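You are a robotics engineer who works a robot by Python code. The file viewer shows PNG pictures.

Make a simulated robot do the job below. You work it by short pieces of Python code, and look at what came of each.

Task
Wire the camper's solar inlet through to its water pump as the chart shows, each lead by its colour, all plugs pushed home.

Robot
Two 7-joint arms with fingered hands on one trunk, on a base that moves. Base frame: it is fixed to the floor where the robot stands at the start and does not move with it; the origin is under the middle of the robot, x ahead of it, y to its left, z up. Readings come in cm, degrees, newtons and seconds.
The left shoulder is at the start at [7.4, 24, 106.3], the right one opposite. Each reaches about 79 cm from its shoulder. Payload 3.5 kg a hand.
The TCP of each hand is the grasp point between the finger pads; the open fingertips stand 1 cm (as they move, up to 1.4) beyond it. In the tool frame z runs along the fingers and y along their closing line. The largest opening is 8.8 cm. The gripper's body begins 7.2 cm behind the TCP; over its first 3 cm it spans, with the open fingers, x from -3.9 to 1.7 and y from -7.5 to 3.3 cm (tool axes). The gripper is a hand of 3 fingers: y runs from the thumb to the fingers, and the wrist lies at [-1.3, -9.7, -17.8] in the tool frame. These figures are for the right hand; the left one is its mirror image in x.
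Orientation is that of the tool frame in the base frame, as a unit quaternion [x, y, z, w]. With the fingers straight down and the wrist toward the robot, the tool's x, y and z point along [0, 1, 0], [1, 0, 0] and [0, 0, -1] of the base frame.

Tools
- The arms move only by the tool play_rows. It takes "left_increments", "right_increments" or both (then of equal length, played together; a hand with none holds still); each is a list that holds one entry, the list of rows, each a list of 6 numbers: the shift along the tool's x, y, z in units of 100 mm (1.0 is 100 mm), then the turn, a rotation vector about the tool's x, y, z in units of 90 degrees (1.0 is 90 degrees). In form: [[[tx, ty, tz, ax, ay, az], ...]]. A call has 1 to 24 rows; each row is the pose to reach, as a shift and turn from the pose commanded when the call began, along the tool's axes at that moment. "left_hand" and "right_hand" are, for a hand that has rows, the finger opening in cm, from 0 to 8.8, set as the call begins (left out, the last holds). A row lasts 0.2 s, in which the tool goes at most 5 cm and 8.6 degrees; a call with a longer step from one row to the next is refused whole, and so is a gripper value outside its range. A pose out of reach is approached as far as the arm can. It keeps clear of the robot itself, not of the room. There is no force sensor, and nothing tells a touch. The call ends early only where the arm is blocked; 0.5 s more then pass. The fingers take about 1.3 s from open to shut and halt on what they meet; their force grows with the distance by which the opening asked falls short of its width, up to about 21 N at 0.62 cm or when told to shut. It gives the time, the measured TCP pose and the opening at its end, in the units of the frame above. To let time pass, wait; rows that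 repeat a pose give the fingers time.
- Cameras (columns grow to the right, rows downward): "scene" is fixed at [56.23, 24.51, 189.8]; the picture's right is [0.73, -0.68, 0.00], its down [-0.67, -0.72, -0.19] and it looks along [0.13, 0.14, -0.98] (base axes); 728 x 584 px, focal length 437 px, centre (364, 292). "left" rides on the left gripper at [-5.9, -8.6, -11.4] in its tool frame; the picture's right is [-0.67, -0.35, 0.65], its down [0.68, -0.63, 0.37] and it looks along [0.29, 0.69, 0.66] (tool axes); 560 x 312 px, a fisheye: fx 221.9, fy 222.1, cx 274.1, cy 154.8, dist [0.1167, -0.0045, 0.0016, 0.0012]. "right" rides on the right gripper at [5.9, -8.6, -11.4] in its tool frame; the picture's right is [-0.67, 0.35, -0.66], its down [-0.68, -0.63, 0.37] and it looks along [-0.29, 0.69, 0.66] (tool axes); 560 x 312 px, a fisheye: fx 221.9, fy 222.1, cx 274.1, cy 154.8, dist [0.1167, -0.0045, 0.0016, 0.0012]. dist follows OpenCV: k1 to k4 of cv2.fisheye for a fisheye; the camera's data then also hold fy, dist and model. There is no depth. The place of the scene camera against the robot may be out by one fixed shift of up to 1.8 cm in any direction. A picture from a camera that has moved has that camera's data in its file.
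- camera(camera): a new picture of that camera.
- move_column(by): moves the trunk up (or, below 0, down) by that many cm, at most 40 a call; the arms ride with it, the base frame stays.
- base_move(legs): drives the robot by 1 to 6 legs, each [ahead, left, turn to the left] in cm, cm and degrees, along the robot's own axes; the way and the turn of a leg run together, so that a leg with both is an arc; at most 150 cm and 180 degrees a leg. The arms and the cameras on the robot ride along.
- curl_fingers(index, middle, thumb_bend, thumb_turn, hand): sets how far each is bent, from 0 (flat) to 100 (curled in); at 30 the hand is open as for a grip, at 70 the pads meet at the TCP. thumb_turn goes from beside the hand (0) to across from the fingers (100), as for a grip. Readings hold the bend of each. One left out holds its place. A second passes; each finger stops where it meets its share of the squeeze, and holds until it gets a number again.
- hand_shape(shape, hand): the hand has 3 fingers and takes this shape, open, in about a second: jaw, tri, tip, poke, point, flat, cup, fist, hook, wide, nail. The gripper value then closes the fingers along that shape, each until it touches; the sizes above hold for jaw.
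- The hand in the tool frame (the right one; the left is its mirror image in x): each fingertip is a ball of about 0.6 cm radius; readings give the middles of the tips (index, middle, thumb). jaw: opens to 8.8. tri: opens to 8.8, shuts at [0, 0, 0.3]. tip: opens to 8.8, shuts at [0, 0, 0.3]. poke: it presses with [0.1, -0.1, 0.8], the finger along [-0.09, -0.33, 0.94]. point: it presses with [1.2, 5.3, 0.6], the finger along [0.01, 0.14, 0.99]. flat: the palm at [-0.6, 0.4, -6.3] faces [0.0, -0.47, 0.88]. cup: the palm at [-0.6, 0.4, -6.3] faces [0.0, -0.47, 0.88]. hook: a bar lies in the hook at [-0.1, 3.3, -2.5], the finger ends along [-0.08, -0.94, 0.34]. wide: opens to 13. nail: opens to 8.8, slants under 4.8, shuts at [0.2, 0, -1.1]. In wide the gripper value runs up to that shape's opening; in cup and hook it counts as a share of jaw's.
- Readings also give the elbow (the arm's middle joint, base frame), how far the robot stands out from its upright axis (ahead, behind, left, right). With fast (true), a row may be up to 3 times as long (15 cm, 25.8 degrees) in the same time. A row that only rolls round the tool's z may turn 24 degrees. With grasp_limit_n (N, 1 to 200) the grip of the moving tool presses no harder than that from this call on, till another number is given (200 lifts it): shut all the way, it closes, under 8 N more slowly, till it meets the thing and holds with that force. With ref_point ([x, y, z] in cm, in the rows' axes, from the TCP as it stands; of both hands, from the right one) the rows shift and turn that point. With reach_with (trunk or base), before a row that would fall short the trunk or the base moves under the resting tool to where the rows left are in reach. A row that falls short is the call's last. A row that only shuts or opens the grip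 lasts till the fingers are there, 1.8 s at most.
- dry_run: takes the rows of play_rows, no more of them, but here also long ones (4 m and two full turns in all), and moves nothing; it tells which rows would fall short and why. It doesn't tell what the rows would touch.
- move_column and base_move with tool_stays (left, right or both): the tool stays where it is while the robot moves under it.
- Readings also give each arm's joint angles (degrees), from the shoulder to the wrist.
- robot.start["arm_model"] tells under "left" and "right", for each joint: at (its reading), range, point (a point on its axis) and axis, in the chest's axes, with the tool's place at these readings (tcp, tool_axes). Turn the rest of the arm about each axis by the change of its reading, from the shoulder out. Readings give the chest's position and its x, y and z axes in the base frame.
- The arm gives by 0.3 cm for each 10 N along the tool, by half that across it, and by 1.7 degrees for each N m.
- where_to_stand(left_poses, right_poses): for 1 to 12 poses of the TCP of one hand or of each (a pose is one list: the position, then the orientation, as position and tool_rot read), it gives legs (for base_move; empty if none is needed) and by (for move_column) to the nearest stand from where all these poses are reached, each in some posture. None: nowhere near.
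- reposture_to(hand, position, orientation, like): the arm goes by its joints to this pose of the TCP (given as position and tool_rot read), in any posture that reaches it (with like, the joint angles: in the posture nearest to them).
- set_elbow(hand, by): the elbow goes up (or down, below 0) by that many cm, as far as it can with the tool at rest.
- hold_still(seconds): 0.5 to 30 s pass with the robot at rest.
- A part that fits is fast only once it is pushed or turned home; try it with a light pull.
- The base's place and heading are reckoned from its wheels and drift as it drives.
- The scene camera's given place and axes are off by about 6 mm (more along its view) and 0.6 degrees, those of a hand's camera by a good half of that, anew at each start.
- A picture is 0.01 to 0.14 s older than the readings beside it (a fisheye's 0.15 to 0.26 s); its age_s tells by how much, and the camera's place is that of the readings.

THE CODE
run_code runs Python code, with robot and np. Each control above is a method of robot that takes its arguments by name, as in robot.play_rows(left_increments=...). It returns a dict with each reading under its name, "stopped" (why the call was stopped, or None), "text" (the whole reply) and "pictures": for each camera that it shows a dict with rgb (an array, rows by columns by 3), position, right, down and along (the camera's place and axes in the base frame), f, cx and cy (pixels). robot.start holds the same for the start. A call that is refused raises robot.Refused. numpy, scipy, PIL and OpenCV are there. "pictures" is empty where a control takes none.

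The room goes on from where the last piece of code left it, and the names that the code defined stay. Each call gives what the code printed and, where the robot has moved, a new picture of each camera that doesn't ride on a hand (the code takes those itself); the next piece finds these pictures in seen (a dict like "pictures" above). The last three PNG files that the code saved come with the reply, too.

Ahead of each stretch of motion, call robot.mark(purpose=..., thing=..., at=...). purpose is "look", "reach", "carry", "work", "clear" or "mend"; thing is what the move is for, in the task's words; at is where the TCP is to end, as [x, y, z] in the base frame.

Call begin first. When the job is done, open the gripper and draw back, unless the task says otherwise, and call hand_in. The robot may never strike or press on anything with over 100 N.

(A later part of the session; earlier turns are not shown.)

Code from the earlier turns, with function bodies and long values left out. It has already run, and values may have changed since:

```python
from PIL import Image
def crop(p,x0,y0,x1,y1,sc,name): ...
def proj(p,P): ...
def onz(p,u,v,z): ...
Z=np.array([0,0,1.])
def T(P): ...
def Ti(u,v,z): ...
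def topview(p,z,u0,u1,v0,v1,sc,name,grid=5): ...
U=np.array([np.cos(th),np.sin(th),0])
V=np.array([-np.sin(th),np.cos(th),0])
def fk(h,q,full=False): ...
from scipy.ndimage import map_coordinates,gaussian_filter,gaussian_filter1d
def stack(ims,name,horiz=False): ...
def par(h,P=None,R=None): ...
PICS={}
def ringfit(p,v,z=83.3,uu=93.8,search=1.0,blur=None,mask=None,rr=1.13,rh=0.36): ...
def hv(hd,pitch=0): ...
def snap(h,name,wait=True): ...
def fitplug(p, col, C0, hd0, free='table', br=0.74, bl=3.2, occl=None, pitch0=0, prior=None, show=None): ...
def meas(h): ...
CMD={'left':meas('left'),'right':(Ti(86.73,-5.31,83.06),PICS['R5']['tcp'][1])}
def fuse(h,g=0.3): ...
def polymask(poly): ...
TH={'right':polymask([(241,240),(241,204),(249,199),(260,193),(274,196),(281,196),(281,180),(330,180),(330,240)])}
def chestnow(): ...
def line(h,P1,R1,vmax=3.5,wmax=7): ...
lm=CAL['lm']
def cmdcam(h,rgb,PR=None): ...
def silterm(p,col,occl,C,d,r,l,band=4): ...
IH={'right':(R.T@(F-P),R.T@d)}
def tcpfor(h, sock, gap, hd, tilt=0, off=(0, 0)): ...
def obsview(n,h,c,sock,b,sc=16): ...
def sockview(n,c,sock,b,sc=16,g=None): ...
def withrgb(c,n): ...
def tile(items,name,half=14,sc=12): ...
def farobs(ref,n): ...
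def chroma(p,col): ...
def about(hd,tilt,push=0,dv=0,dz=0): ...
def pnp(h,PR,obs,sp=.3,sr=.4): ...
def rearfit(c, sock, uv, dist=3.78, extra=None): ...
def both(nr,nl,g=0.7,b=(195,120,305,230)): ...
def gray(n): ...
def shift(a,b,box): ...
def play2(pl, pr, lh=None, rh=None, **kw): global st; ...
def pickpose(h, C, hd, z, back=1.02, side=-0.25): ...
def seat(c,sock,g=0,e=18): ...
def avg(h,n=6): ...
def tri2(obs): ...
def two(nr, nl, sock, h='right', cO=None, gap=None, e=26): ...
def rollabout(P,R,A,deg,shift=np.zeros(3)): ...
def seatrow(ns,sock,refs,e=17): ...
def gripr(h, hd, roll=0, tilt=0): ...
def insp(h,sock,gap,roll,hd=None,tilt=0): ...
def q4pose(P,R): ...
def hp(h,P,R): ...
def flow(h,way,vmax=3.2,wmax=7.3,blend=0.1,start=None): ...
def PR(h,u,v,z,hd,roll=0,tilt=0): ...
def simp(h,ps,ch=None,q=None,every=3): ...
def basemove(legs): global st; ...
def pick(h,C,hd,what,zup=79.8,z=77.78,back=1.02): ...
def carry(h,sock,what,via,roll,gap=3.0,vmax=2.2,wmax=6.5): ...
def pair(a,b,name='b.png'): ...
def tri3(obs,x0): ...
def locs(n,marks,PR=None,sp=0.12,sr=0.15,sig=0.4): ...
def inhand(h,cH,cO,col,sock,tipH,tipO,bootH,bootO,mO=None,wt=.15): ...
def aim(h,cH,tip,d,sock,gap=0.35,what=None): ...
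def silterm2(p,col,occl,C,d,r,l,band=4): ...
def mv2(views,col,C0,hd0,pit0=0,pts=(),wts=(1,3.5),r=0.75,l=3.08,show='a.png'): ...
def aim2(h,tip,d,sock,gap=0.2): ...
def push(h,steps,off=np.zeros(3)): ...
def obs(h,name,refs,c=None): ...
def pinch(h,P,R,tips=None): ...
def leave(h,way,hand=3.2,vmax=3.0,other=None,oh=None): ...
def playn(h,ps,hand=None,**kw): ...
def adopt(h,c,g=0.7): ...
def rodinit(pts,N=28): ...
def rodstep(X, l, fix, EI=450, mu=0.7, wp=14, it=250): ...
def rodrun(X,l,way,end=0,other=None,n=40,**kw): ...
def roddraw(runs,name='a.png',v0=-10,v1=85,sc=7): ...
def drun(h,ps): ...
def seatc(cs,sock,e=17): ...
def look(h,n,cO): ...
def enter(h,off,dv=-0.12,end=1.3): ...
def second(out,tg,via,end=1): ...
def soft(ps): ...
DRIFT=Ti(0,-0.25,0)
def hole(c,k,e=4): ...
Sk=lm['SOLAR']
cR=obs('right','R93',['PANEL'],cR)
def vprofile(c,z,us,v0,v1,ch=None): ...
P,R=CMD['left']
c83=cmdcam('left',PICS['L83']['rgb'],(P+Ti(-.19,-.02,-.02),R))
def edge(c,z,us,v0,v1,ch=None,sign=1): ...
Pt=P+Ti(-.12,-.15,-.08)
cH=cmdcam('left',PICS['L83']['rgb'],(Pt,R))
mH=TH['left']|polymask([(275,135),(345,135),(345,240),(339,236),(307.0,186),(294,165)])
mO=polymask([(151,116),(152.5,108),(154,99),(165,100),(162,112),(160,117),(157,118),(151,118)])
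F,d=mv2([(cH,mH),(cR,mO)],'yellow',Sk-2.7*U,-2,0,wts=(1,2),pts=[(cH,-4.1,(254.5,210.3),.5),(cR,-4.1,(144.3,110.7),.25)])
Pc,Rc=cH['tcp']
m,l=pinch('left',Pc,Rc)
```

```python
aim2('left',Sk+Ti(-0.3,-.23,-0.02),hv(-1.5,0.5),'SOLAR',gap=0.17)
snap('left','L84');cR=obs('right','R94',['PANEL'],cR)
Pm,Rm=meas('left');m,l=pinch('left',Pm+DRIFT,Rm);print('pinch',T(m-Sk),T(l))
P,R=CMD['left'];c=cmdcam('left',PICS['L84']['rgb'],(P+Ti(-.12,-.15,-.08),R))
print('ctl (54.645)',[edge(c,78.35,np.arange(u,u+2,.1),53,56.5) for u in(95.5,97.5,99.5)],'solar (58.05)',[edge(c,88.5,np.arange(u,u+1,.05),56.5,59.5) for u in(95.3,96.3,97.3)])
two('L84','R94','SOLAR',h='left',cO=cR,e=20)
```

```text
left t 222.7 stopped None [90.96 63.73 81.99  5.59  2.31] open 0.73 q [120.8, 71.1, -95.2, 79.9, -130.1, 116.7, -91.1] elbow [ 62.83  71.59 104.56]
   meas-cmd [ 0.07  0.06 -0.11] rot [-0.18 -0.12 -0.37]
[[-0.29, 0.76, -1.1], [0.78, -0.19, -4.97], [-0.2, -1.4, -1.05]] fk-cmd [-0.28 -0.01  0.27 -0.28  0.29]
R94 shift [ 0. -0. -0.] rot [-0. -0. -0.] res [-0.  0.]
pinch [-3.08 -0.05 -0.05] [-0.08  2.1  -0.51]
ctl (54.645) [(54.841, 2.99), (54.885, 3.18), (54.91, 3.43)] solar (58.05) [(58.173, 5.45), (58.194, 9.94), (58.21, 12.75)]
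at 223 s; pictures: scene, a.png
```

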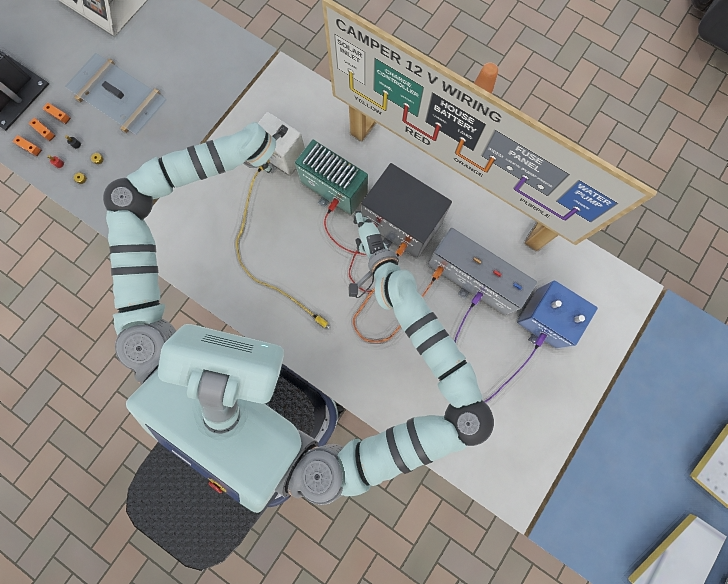

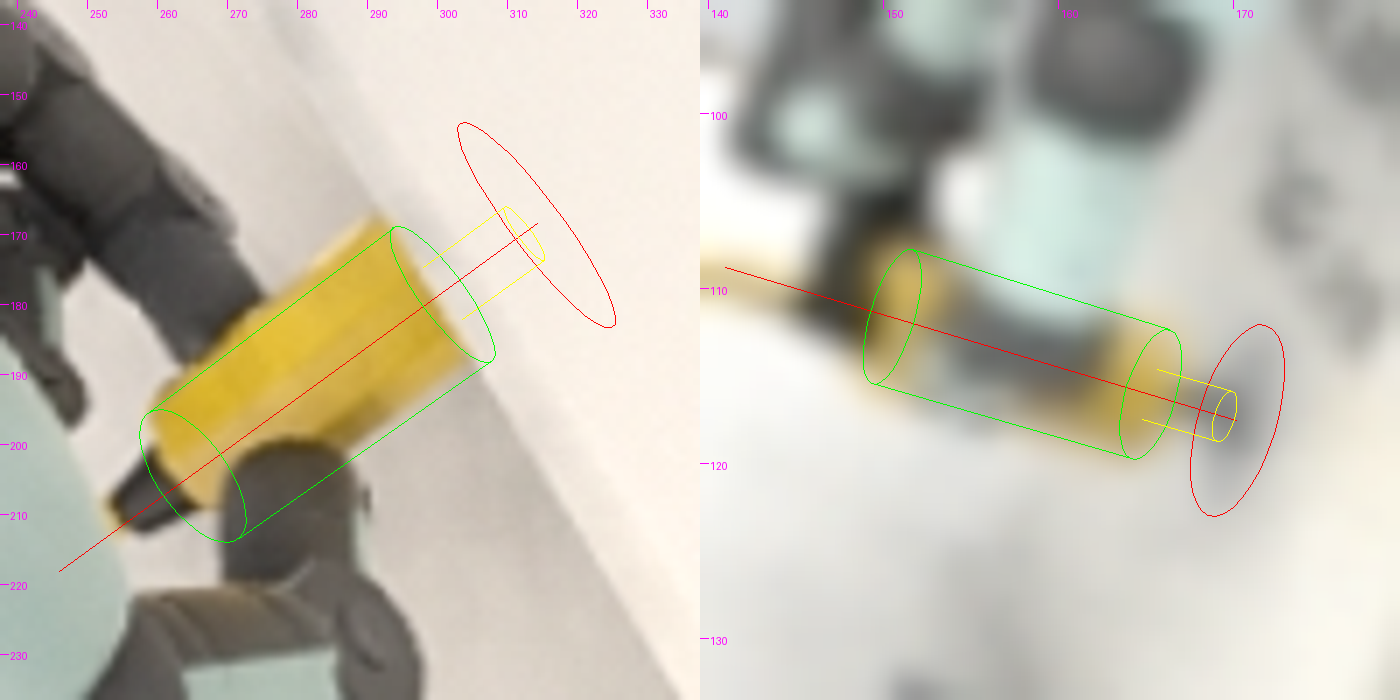

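```python
st=robot.hold_still(seconds=0.5);print(st['left_fingertips'])
snap('left','L84');cR=obs('right','R94',['PANEL'],cR)
Pm,Rm=meas('left');m,l=pinch('left',Pm+DRIFT,Rm);print('pinch',T(m-Sk),T(l))
P,R=CMD['left'];c=cmdcam('left',PICS['L84']['rgb'],(P+Ti(-.12,-.15,-.08),R))
print('ctl (54.645)',[edge(c,78.35,np.arange(u,u+2,.1),53,56.5) for u in(95.5,97.5,99.5)],'solar (58.05)',[edge(c,88.5,np.arange(u,u+1,.05),56.5,59.5) for u in(95.3,96.3,97.3)])
two('L84','R94','SOLAR',h='left',cO=cR,e=20)
```

```text
[[-0.29, 0.76, -1.1], [0.78, -0.19, -4.97], [-0.2, -1.4, -1.05]]
R94 shift [-0.01  0.01  0.  ] rot [0. 0. 0.] res [-0. -0.]
pinch [-3.1  -0.05 -0.05] [-0.08  2.1  -0.51]
ctl (54.645) [(54.707, 3.03), (54.727, 3.14), (54.714, 3.25)] solar (58.05) [(58.001, 5.54), (58.008, 10.24), (58.014, 11.8)]
at 223 s; pictures: scene, a.png
```

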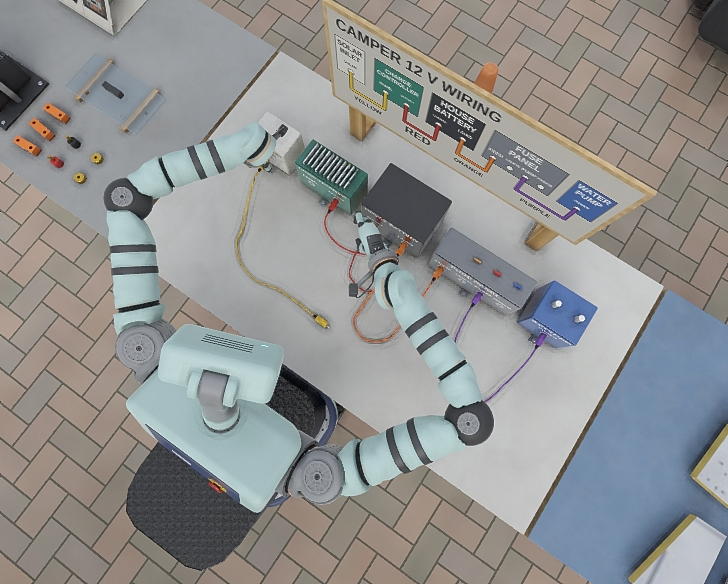

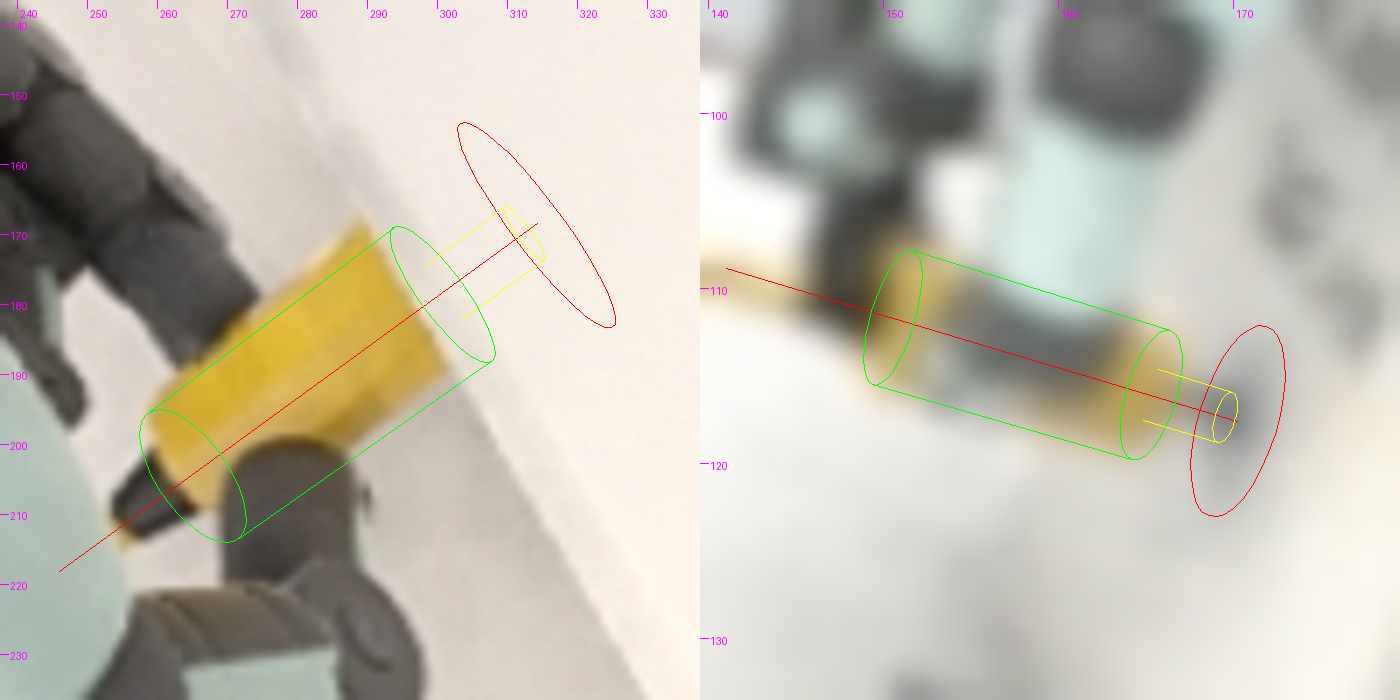

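```python
P,R=CMD['left']
robot.mark(purpose='work',thing='yellow plug into SOLAR of the solar inlet',at=list(map(float,P+1.8*U)))
enter('left',np.zeros(3),-0.06)
snap('left','L85');cR=obs('right','R95',['PANEL'],cR)
Pm,Rm=meas('left');m,l=pinch('left',Pm+DRIFT,Rm);print('pinch',T(m-Sk),T(l))
two('L85','R95','SOLAR',h='left',cO=cR,e=20,gap=0)
```

```text
left t 224.9 stopped None [92.26 63.67 81.99  5.59  2.31] open 0.73 q [120.5, 68.6, -95.4, 75.4, -129.8, 116.3, -92.8] elbow [ 63.92  70.55 104.12]
[[-0.29, 0.76, -1.1], [0.78, -0.19, -4.97], [0.0, -1.24, -1.11]] fk-cmd [-0.51  0.07  0.28 -0.14  0.21]
   meas-cmd [-0.28  0.17 -0.06] rot [-0.31 -0.08 -0.37]
R95 shift [-0.04  0.02 -0.01] rot [-0.    0.01  0.02] res [-0.01 -0.  ]
pinch [-2.24  0.08  0.  ] [ 0.14  1.95 -0.53]
at 225 s; pictures: scene, a.png
```

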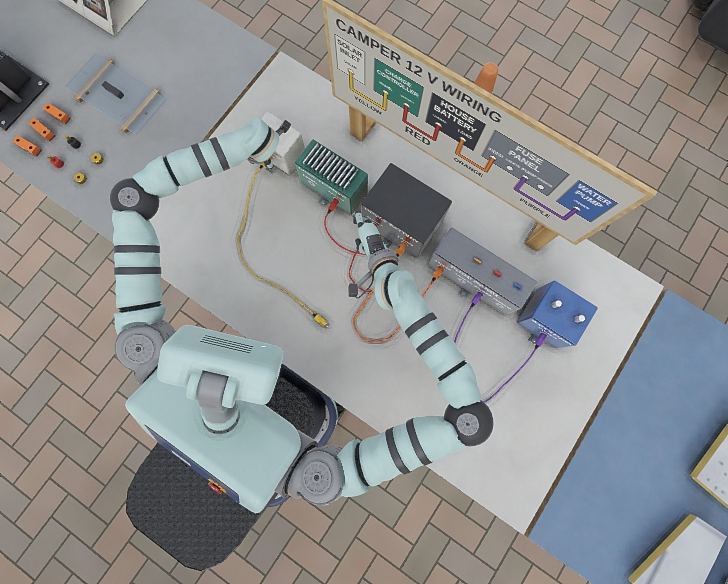

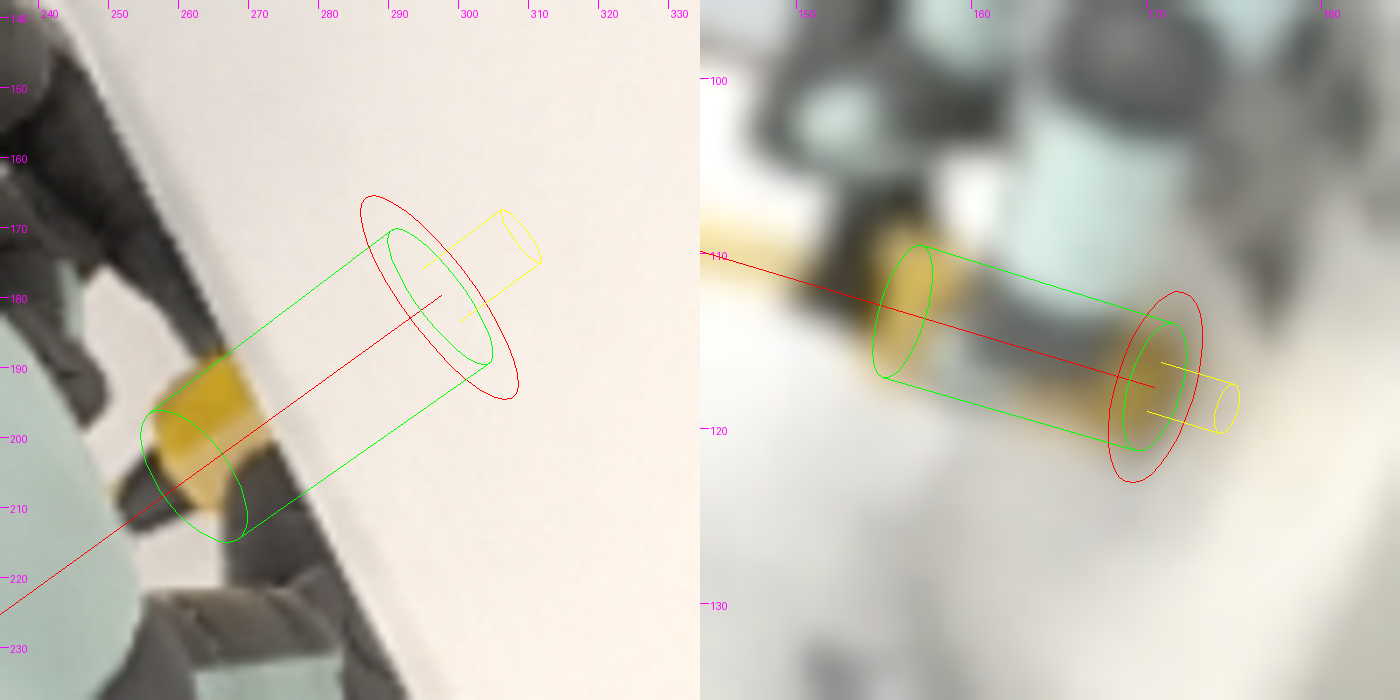

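```python
c95=cR
push('left',(0.18,0.33),-0.04*V);c96=obs('right','R96',['PANEL'],cR)
push('left',(0.15,));cR=obs('right','R97',['PANEL'],cR)
Pm,Rm=meas('left');m,l=pinch('left',Pm+DRIFT,Rm);print('pinch',T(m-Sk),T(l))
seatc([c95,c96,cR],'SOLAR',14)
```

```text
left t 225.8 stopped None [92.59 63.63 81.99  5.59  2.31] open 0.67 q [120.7, 68.2, -95.5, 74.6, -129.7, 116.3, -93.1] elbow [ 63.93  70.43 104.32]
[[-0.28, 0.89, -1.03], [0.78, -0.19, -4.97], [0.0, -1.24, -1.11]] fk-cmd [-0.61 -0.    0.44 -0.05  0.37]
   meas-cmd [-0.37  0.14  0.07] rot [-0.18 -0.19 -0.32]
R96 shift [-0.02  0.04  0.04] rot [0.03 0.   0.02] res [-0.   -0.01]
left t 226.5 stopped None [92.74 63.63 81.99  5.59  2.31] open 0.61 q [120.6, 67.8, -95.5, 74.1, -129.7, 116.3, -93.2] elbow [ 64.01  70.2  103.82]
[[-0.28, 0.89, -1.03], [0.78, -0.19, -4.97], [0.2, -1.27, -1.11]] fk-cmd [-0.76  0.01  0.49 -0.02  0.34]
   meas-cmd [-0.45  0.09 -0.01] rot [-0.2  -0.19 -0.21]
R97 shift [-0.05  0.07  0.06] rot [0.05 0.01 0.04] res [-0.01 -0.02]
pinch [-2.04 -0.02  0.  ] [ 0.31  2.1  -0.62]
at 226 s; pictures: scene, a.png
```

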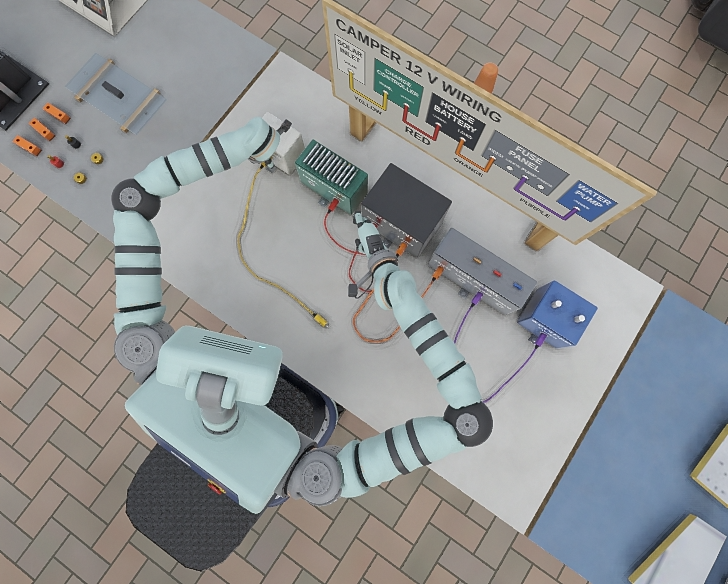

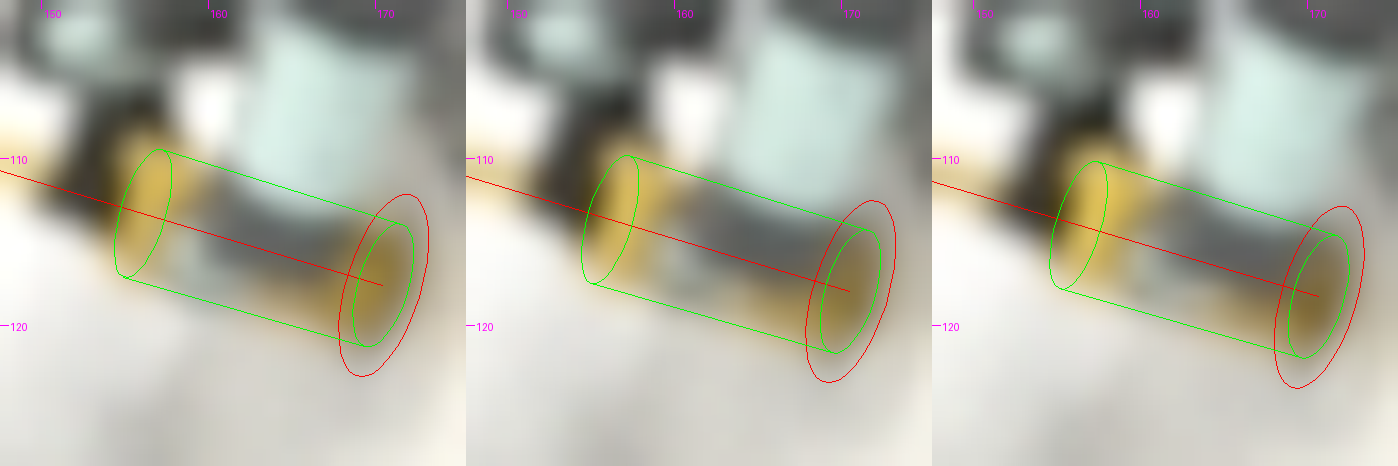

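```python
c97=cR
P,R=CMD['left'];robot.mark(purpose='work',thing='light pull on the yellow plug in SOLAR',at=list(map(float,P-1.0*U)))
push('left',(-0.45,-0.85,-1.0));cR=obs('right','R98',['PANEL'],cR)
seatc([c97,cR],'SOLAR',14)
sc0=robot.camera(camera='scene')['pictures']['scene']
topview(sc0,79,50,100,5,85,14,'b.png')
print(fitplug(sc0,'yellow',onz(sc0,320,320,79),-115,br=.76,bl=3.1))
```

```text
left t 227.3 stopped None [91.74 63.63 81.99  5.59  2.31] open 0.66 q [120.9, 69.4, -95.4, 77.0, -129.9, 116.4, -92.2] elbow [ 63.66  71.02 104.22]
[[-0.28, 0.89, -1.03], [0.78, -0.19, -4.97], [-0.19, -1.24, -1.07]] fk-cmd [-0.04 -0.22  0.24 -0.4   0.34]
   meas-cmd [ 0.23  0.06 -0.05] rot [-0.06 -0.13 -0.57]
R98 shift [ 0.14 -0.13 -0.07] rot [-0.06 -0.03 -0.08] res [0.03 0.04]
(array([65.66, 28.18, 79.  ]), np.float64(-96.63691815908614), np.float64(0.8320973103150291), np.float64(3.215017764330316))
at 227 s; pictures: scene, a.png, b.png
```

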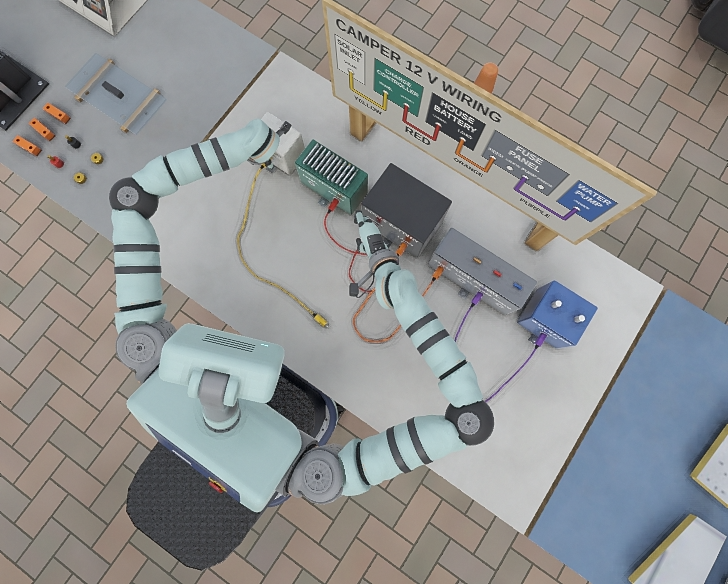

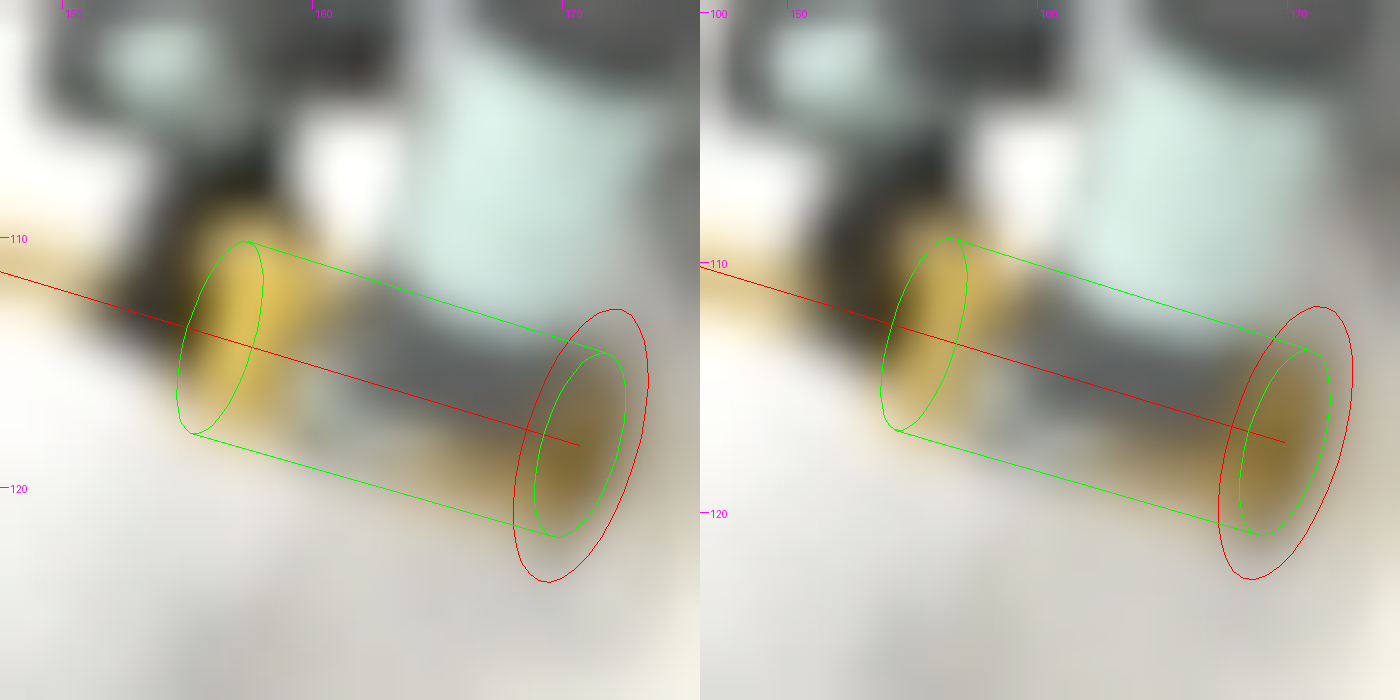

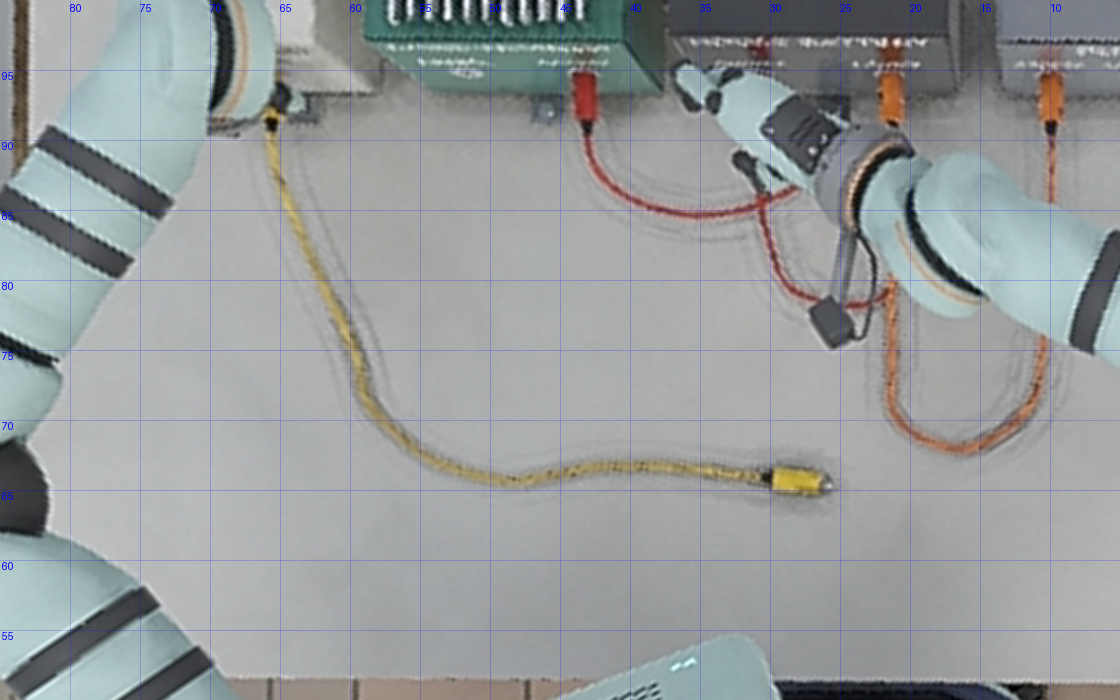

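```python
CMD['left']=(CMD['left'][0]+Ti(-.08,-.15,-.05),CMD['left'][1])
wy=pickpose('left',(66.6,28.3),-97,82.0,back=1.1)
pl=soft(leave('left',[PR('left',78,54,87,-25,8),PR('left',68,39,85.5,-75,2),PR('left',wy[0],wy[1],wy[2],-97)],vmax=3.4))
drun('left',pl+[PR('left',wy[0],wy[1],77.8,-97)]);qq=simp('left',pl+[PR('left',wy[0],wy[1],77.8,-97)],every=4)
viaP=[PR('left',67.5,34,83,-80,2),PR('left',73,45,85,-38,8),PR('left',82,50,83.3,-5,14)]
pc=flow('left',viaP+[insp('left','PANEL',3,15)],start=PR('left',wy[0],wy[1],79.7,-97),vmax=2.4,wmax=7)
simp('left',pc+[insp('left','PANEL',-1.9,15)],q=qq,every=4)
cp,cRm=chestnow();ps_=fk('right',st['right_joint angles'],True)[2]@cRm.T+cp
RP=np.vstack([hp('right',*CMD['right']),[ps_[3]+(ps_[5]-ps_[3])*k for k in np.linspace(0,1,8)]])
for nm,ps in(('reach',pl),('carry',pc+[insp('left','PANEL',-1.9,15)])):
    print(nm,np.round([np.linalg.norm(np.array(hp('left',*p))[:,None]-RP[None],axis=2).min() for p in ps]))
```

```text
left 22 every row is in reach
   0 [91.7 63.5 81.9] [ 124.   69. -102.   77. -125.  113.  -90.] e 0.0 minz 80.2 maxu(z<93) 93.3 elbow [ 64.  70. 105.]
   4 [87.4 61.9 86.1] [ 134.   75. -106.   90. -125.  117.  -90.] e 0.0 minz 84.4 maxu(z<93) 89.1 elbow [ 61.  72. 108.]
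   8 [77.7 53.6 87. ] [ 140.   77. -102.  121. -130.  121.  -91.] e 0.0 minz 85.5 maxu(z<93) 80.1 elbow [ 59.  72. 110.]
   12 [72.2 45.3 86.1] [ 141.   70.  -95.  136. -130.  114.  -90.] e 0.0 minz 84.9 maxu(z<93) 76.4 elbow [ 61.  69. 111.]
   16 [67.7 36.  84.4] [ 141.   55.  -90.  142. -133.  106.  -88.] e 0.1 minz 83.3 maxu(z<93) 72.7 elbow [ 65.  62. 112.]
   20 [67.  29.4 82. ] [ 142.   43.  -94.  137. -136.   95.  -87.] e 0.0 minz 81.0 maxu(z<93) 71.9 elbow [ 67.  56. 112.]
   21 [67.  29.4 77.8] [ 142.   38. -102.  138. -142.   90.  -78.] e 0.0 minz 76.8 maxu(z<93) 71.9 elbow [ 67.  54. 111.]
   0 [67.1 30.1 80.2] [ 143.   42.  -99.  138. -137.   93.  -81.] e 0.0 minz 79.2 maxu(z<93) 72.1 elbow [ 67.  55. 112.]
   4 [69.  37.  83.5] [ 142.   54.  -94.  137. -130.  107.  -81.] e 0.0 minz 82.3 maxu(z<93) 73.8 elbow [ 65.  62. 112.]
   8 [72.8 43.8 84.6] [ 140.   64.  -97.  130. -126.  115.  -79.] e 0.0 minz 83.2 maxu(z<93) 76.3 elbow [ 63.  67. 111.]
   12 [79.3 48.4 83.8] [ 136.   66. -102.  113. -122.  117.  -75.] e 0.0 minz 82.2 maxu(z<93) 82.2 elbow [ 63.  68. 109.]
   16 [87.2 50.2 82.2] [ 132.   60. -104.   90. -118.  114.  -71.] e 0.0 minz 80.4 maxu(z<93) 88.9 elbow [ 66.  66. 108.]
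   18 [93.  50.3 82. ] [ 130.   51. -106.   71. -117.  113.  -80.] e 0.0 minz 80.2 maxu(z<93) 94.6 elbow [ 68.  62. 106.]
reach [24. 24. 24. 24. 22. 19. 16. 14. 14. 13. 12. 11. 11. 10. 11. 12. 12.  9.  8.  8.  8.]
carry [10. 10. 10. 11.  9.  8.  8.  8.  8.  9. 10.  9.  8.  8.  9. 10. 10. 10. 11.]
at 227 s; pictures: scene
```

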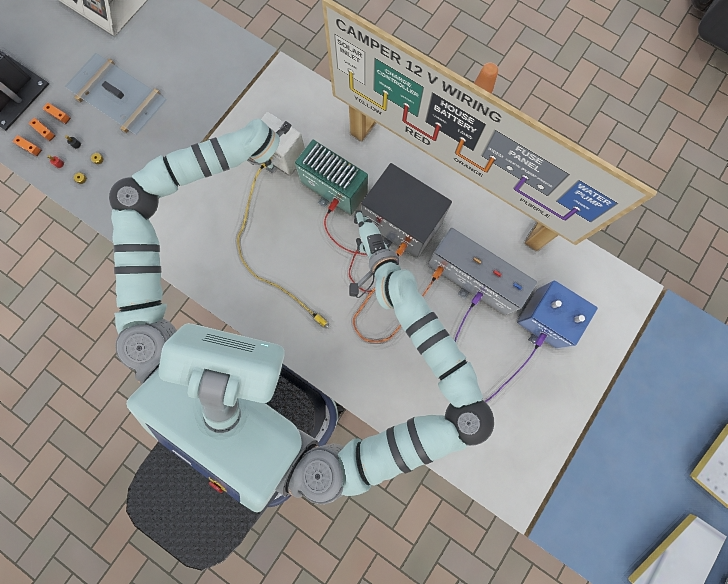

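```python
pl=soft(leave('left',[PR('left',79,54,87,-25,8),PR('left',70,39,85,-72,2),PR('left',wy[0],wy[1],wy[2],-97)],vmax=3.4))
robot.mark(purpose='reach',thing='second plug of the yellow lead',at=list(map(float,Ti(*wy[:3]))))
playn('left',pl,2.9)
_meas0=meas
def meas(h):
    P,R=_meas0(h);return P+DRIFT,R
fuse('left',0.6)
snap('left','L86');cR=obs('right','R99',['PANEL'],cR);pair('L86','R99')
cL=cmdcam('left',PICS['L86']['rgb'])
stack([seat(cR,'SOLAR',e=14),seat(cR,'BATTERY',e=14)],'a.png',True)
r=fitplug(cL,'yellow',Ti(66.6,28.3,79),-97,br=.76,bl=3.1,show='c.png');print(r)
print('landmarks',[(k,(ringfit(cL,*T(lm[k])[1:],uu=T(lm[k])[0],search=.8)[0]-proj(cL,lm[k])).round(1)) for k in('LIGHTS',) if 10<proj(cL,lm[k])[1]<300])
```

```text
left t 233.3 stopped None [ 66.98  29.36  82.   -97.    -0.  ] open 2.96 q [134.5, 43.2, -86.1, 137.6, -142.1, 106.0, -94.6] elbow [ 67.98  57.24 108.73]
   meas-cmd [-0.08 -0.02 -0.09] rot [ 0.28  0.25 -0.19]
R99 shift [-0.03  0.02  0.01] rot [0.01 0.01 0.02] res [-0.01 -0.01]
(array([66.49, 28.11, 79.  ]), np.float64(-95.38712242786255), np.float64(0.7622586614214037), np.float64(3.047816244083664))
landmarks []
at 233 s; pictures: scene, b.png, a.png, c.png
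```

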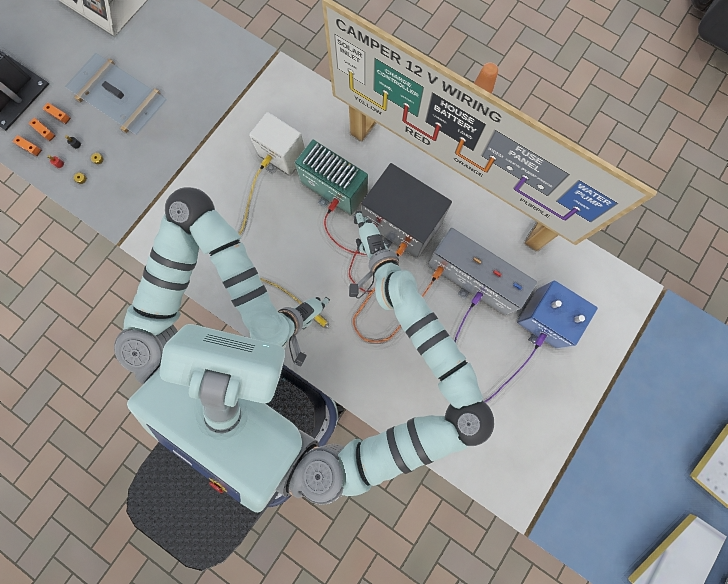

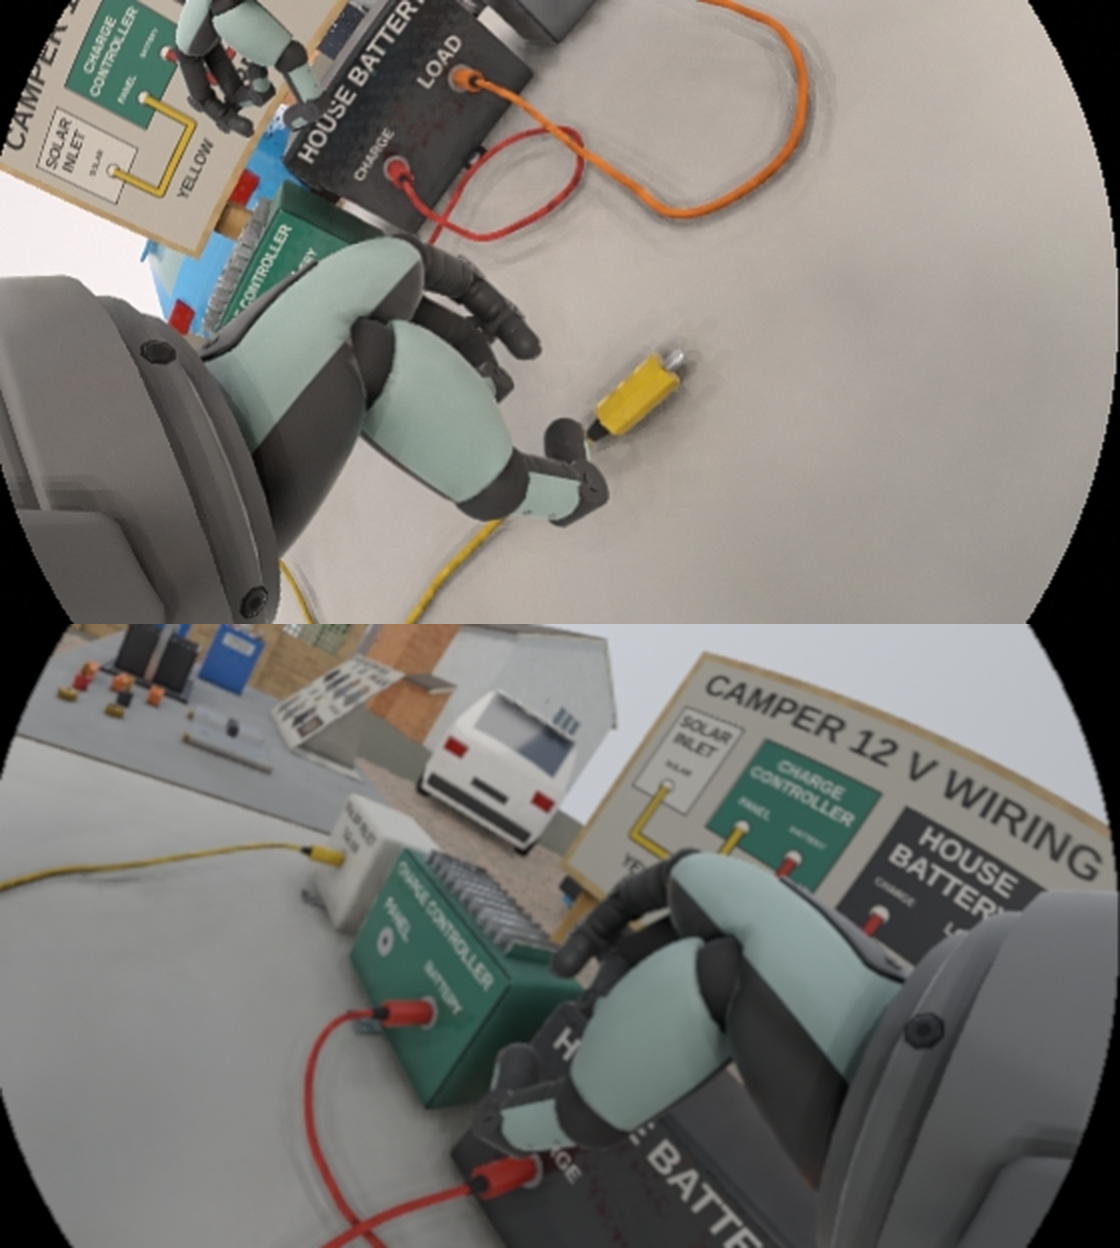

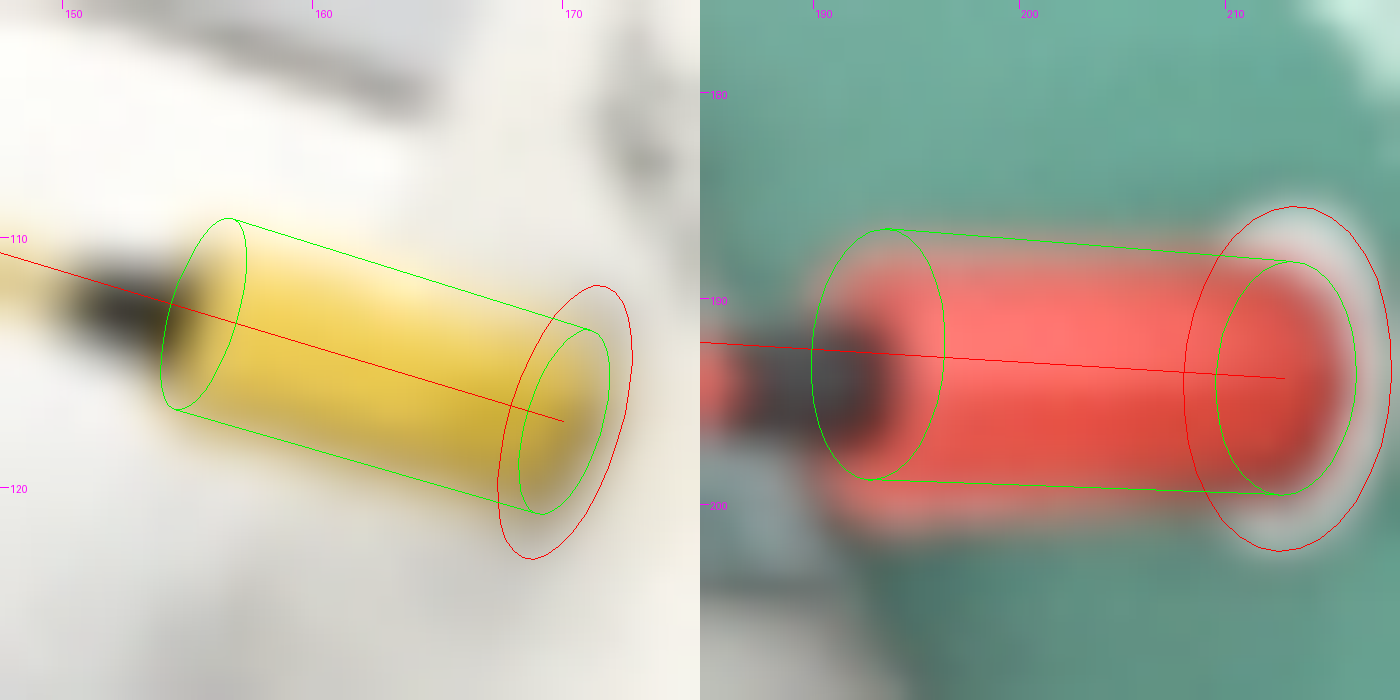

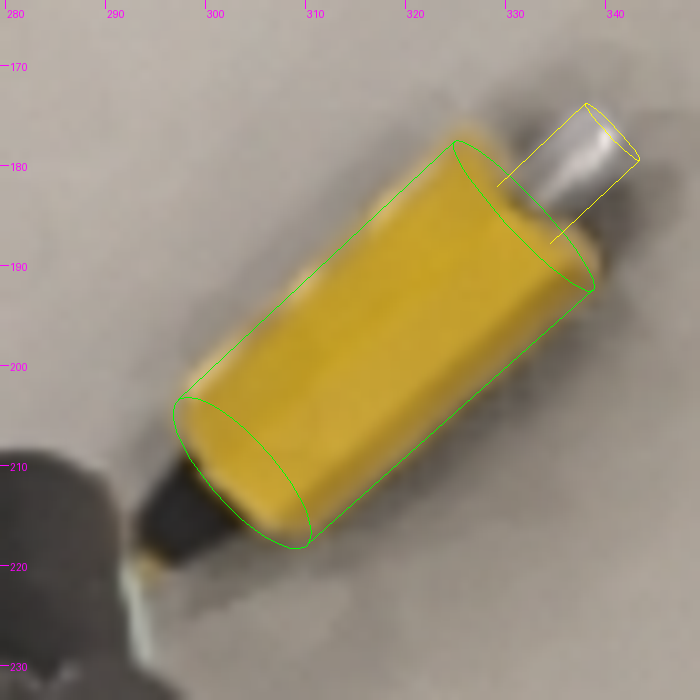

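```python
pick('left',(66.49,28.11),-95.4,'second plug of the yellow lead',z=77.76,back=1.15)
snap('left','L87')
crop(PICS['L87'],220,110,380,250,5,'a.png')
```

```text
meas-cmd [-0.04  0.04  0.08] rot [-0.14 -0.06  0.08]
left t 236.5 stopped None [ 66.85  29.23  77.76 -95.4   -0.  ] open 1.0 q [131.0, 39.0, -91.9, 138.1, -149.9, 106.4, -87.9] elbow [ 69.13  55.27 106.63]
[[-0.27, 0.92, -1.08], [0.74, -0.31, -4.46], [-0.25, -1.4, -1.17]]
at 236 s; pictures: scene, a.png
```

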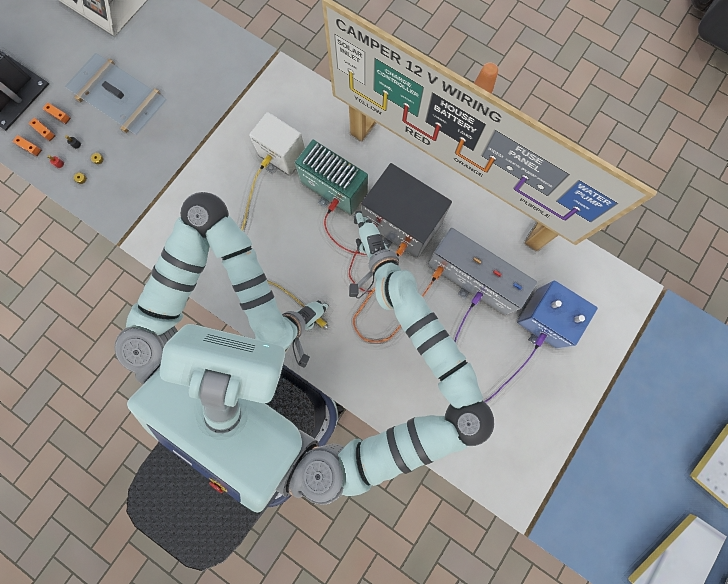

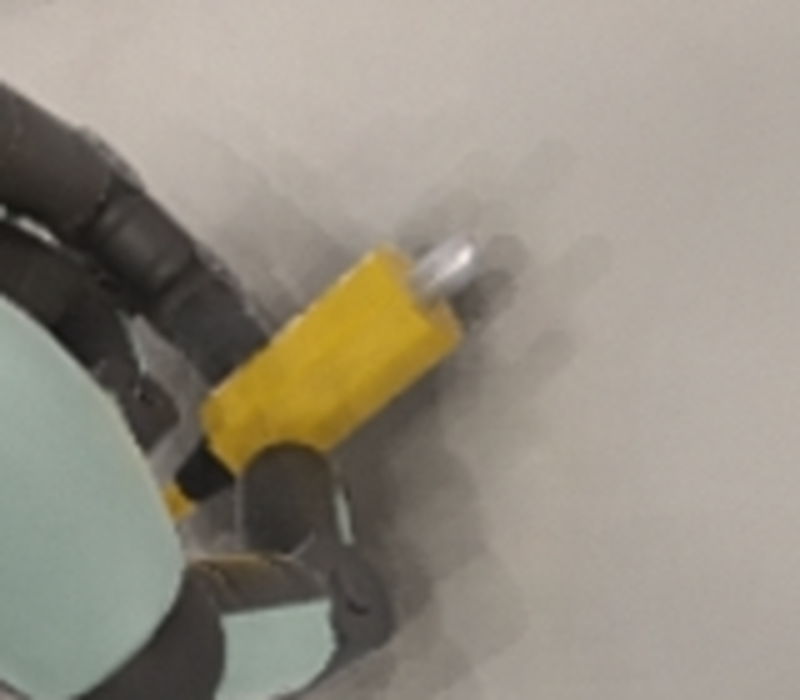

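```python
import inspect
print([ (T(p), ) for p,r in viaP]); print(par('left'),par('right'))
```

```text
[(array([67.5, 34. , 83. ]),), (array([73., 45., 85.]),), (array([82. , 50. , 83.3]),)]
[ 66.85  29.23  77.76 -95.4   -0.  ] [ 87.77  31.4   92.49 140.66  14.71]
at 236 s; pictures: none, as the robot has not moved
```

```python
IH['left']=(np.array([-2.78,-0.28,-1.12]),np.array([-1,-0.02,0.03]))
carry('left','PANEL','yellow plug to PANEL of the charge controller',viaP,15,vmax=2.4,wmax=7)
snap('left','L88')
cR=obs('right','R100',['PANEL'],cR)
C=look('left','L88',cR)
Image.fromarray(np.vstack([PICS['L88']['rgb'],PICS['R100']['rgb']])).resize((1120,1248),Image.LANCZOS).save('b.png')
```

```text
left t 241.6 stopped None [87.66 50.06 81.85  1.55  1.36] open 0.81 q [123.7, 60.3, -93.0, 89.5, -129.0, 122.9, -78.0] elbow [ 66.27  66.73 104.83]
   meas-cmd [ 0.04  0.29 -0.04] rot [-0.03  0.1  -0.1 ]
[[-0.28, 0.82, -1.16], [0.73, -0.18, -4.92], [-0.19, -1.32, -1.17]]
R100 shift [0. 0. 0.] rot [ 0. -0. -0.] res [ 0. -0.]
{'solar': array([270.2,  65.2]), 'ctl': array([389.6, 197.5]), 'bat': array([547.8, 424.4]), 'fuse': array([632.2, 577.7]), 'pump': array([669.6, 652.4])}
at 242 s; pictures: scene, a.png, c.png, b.png
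```

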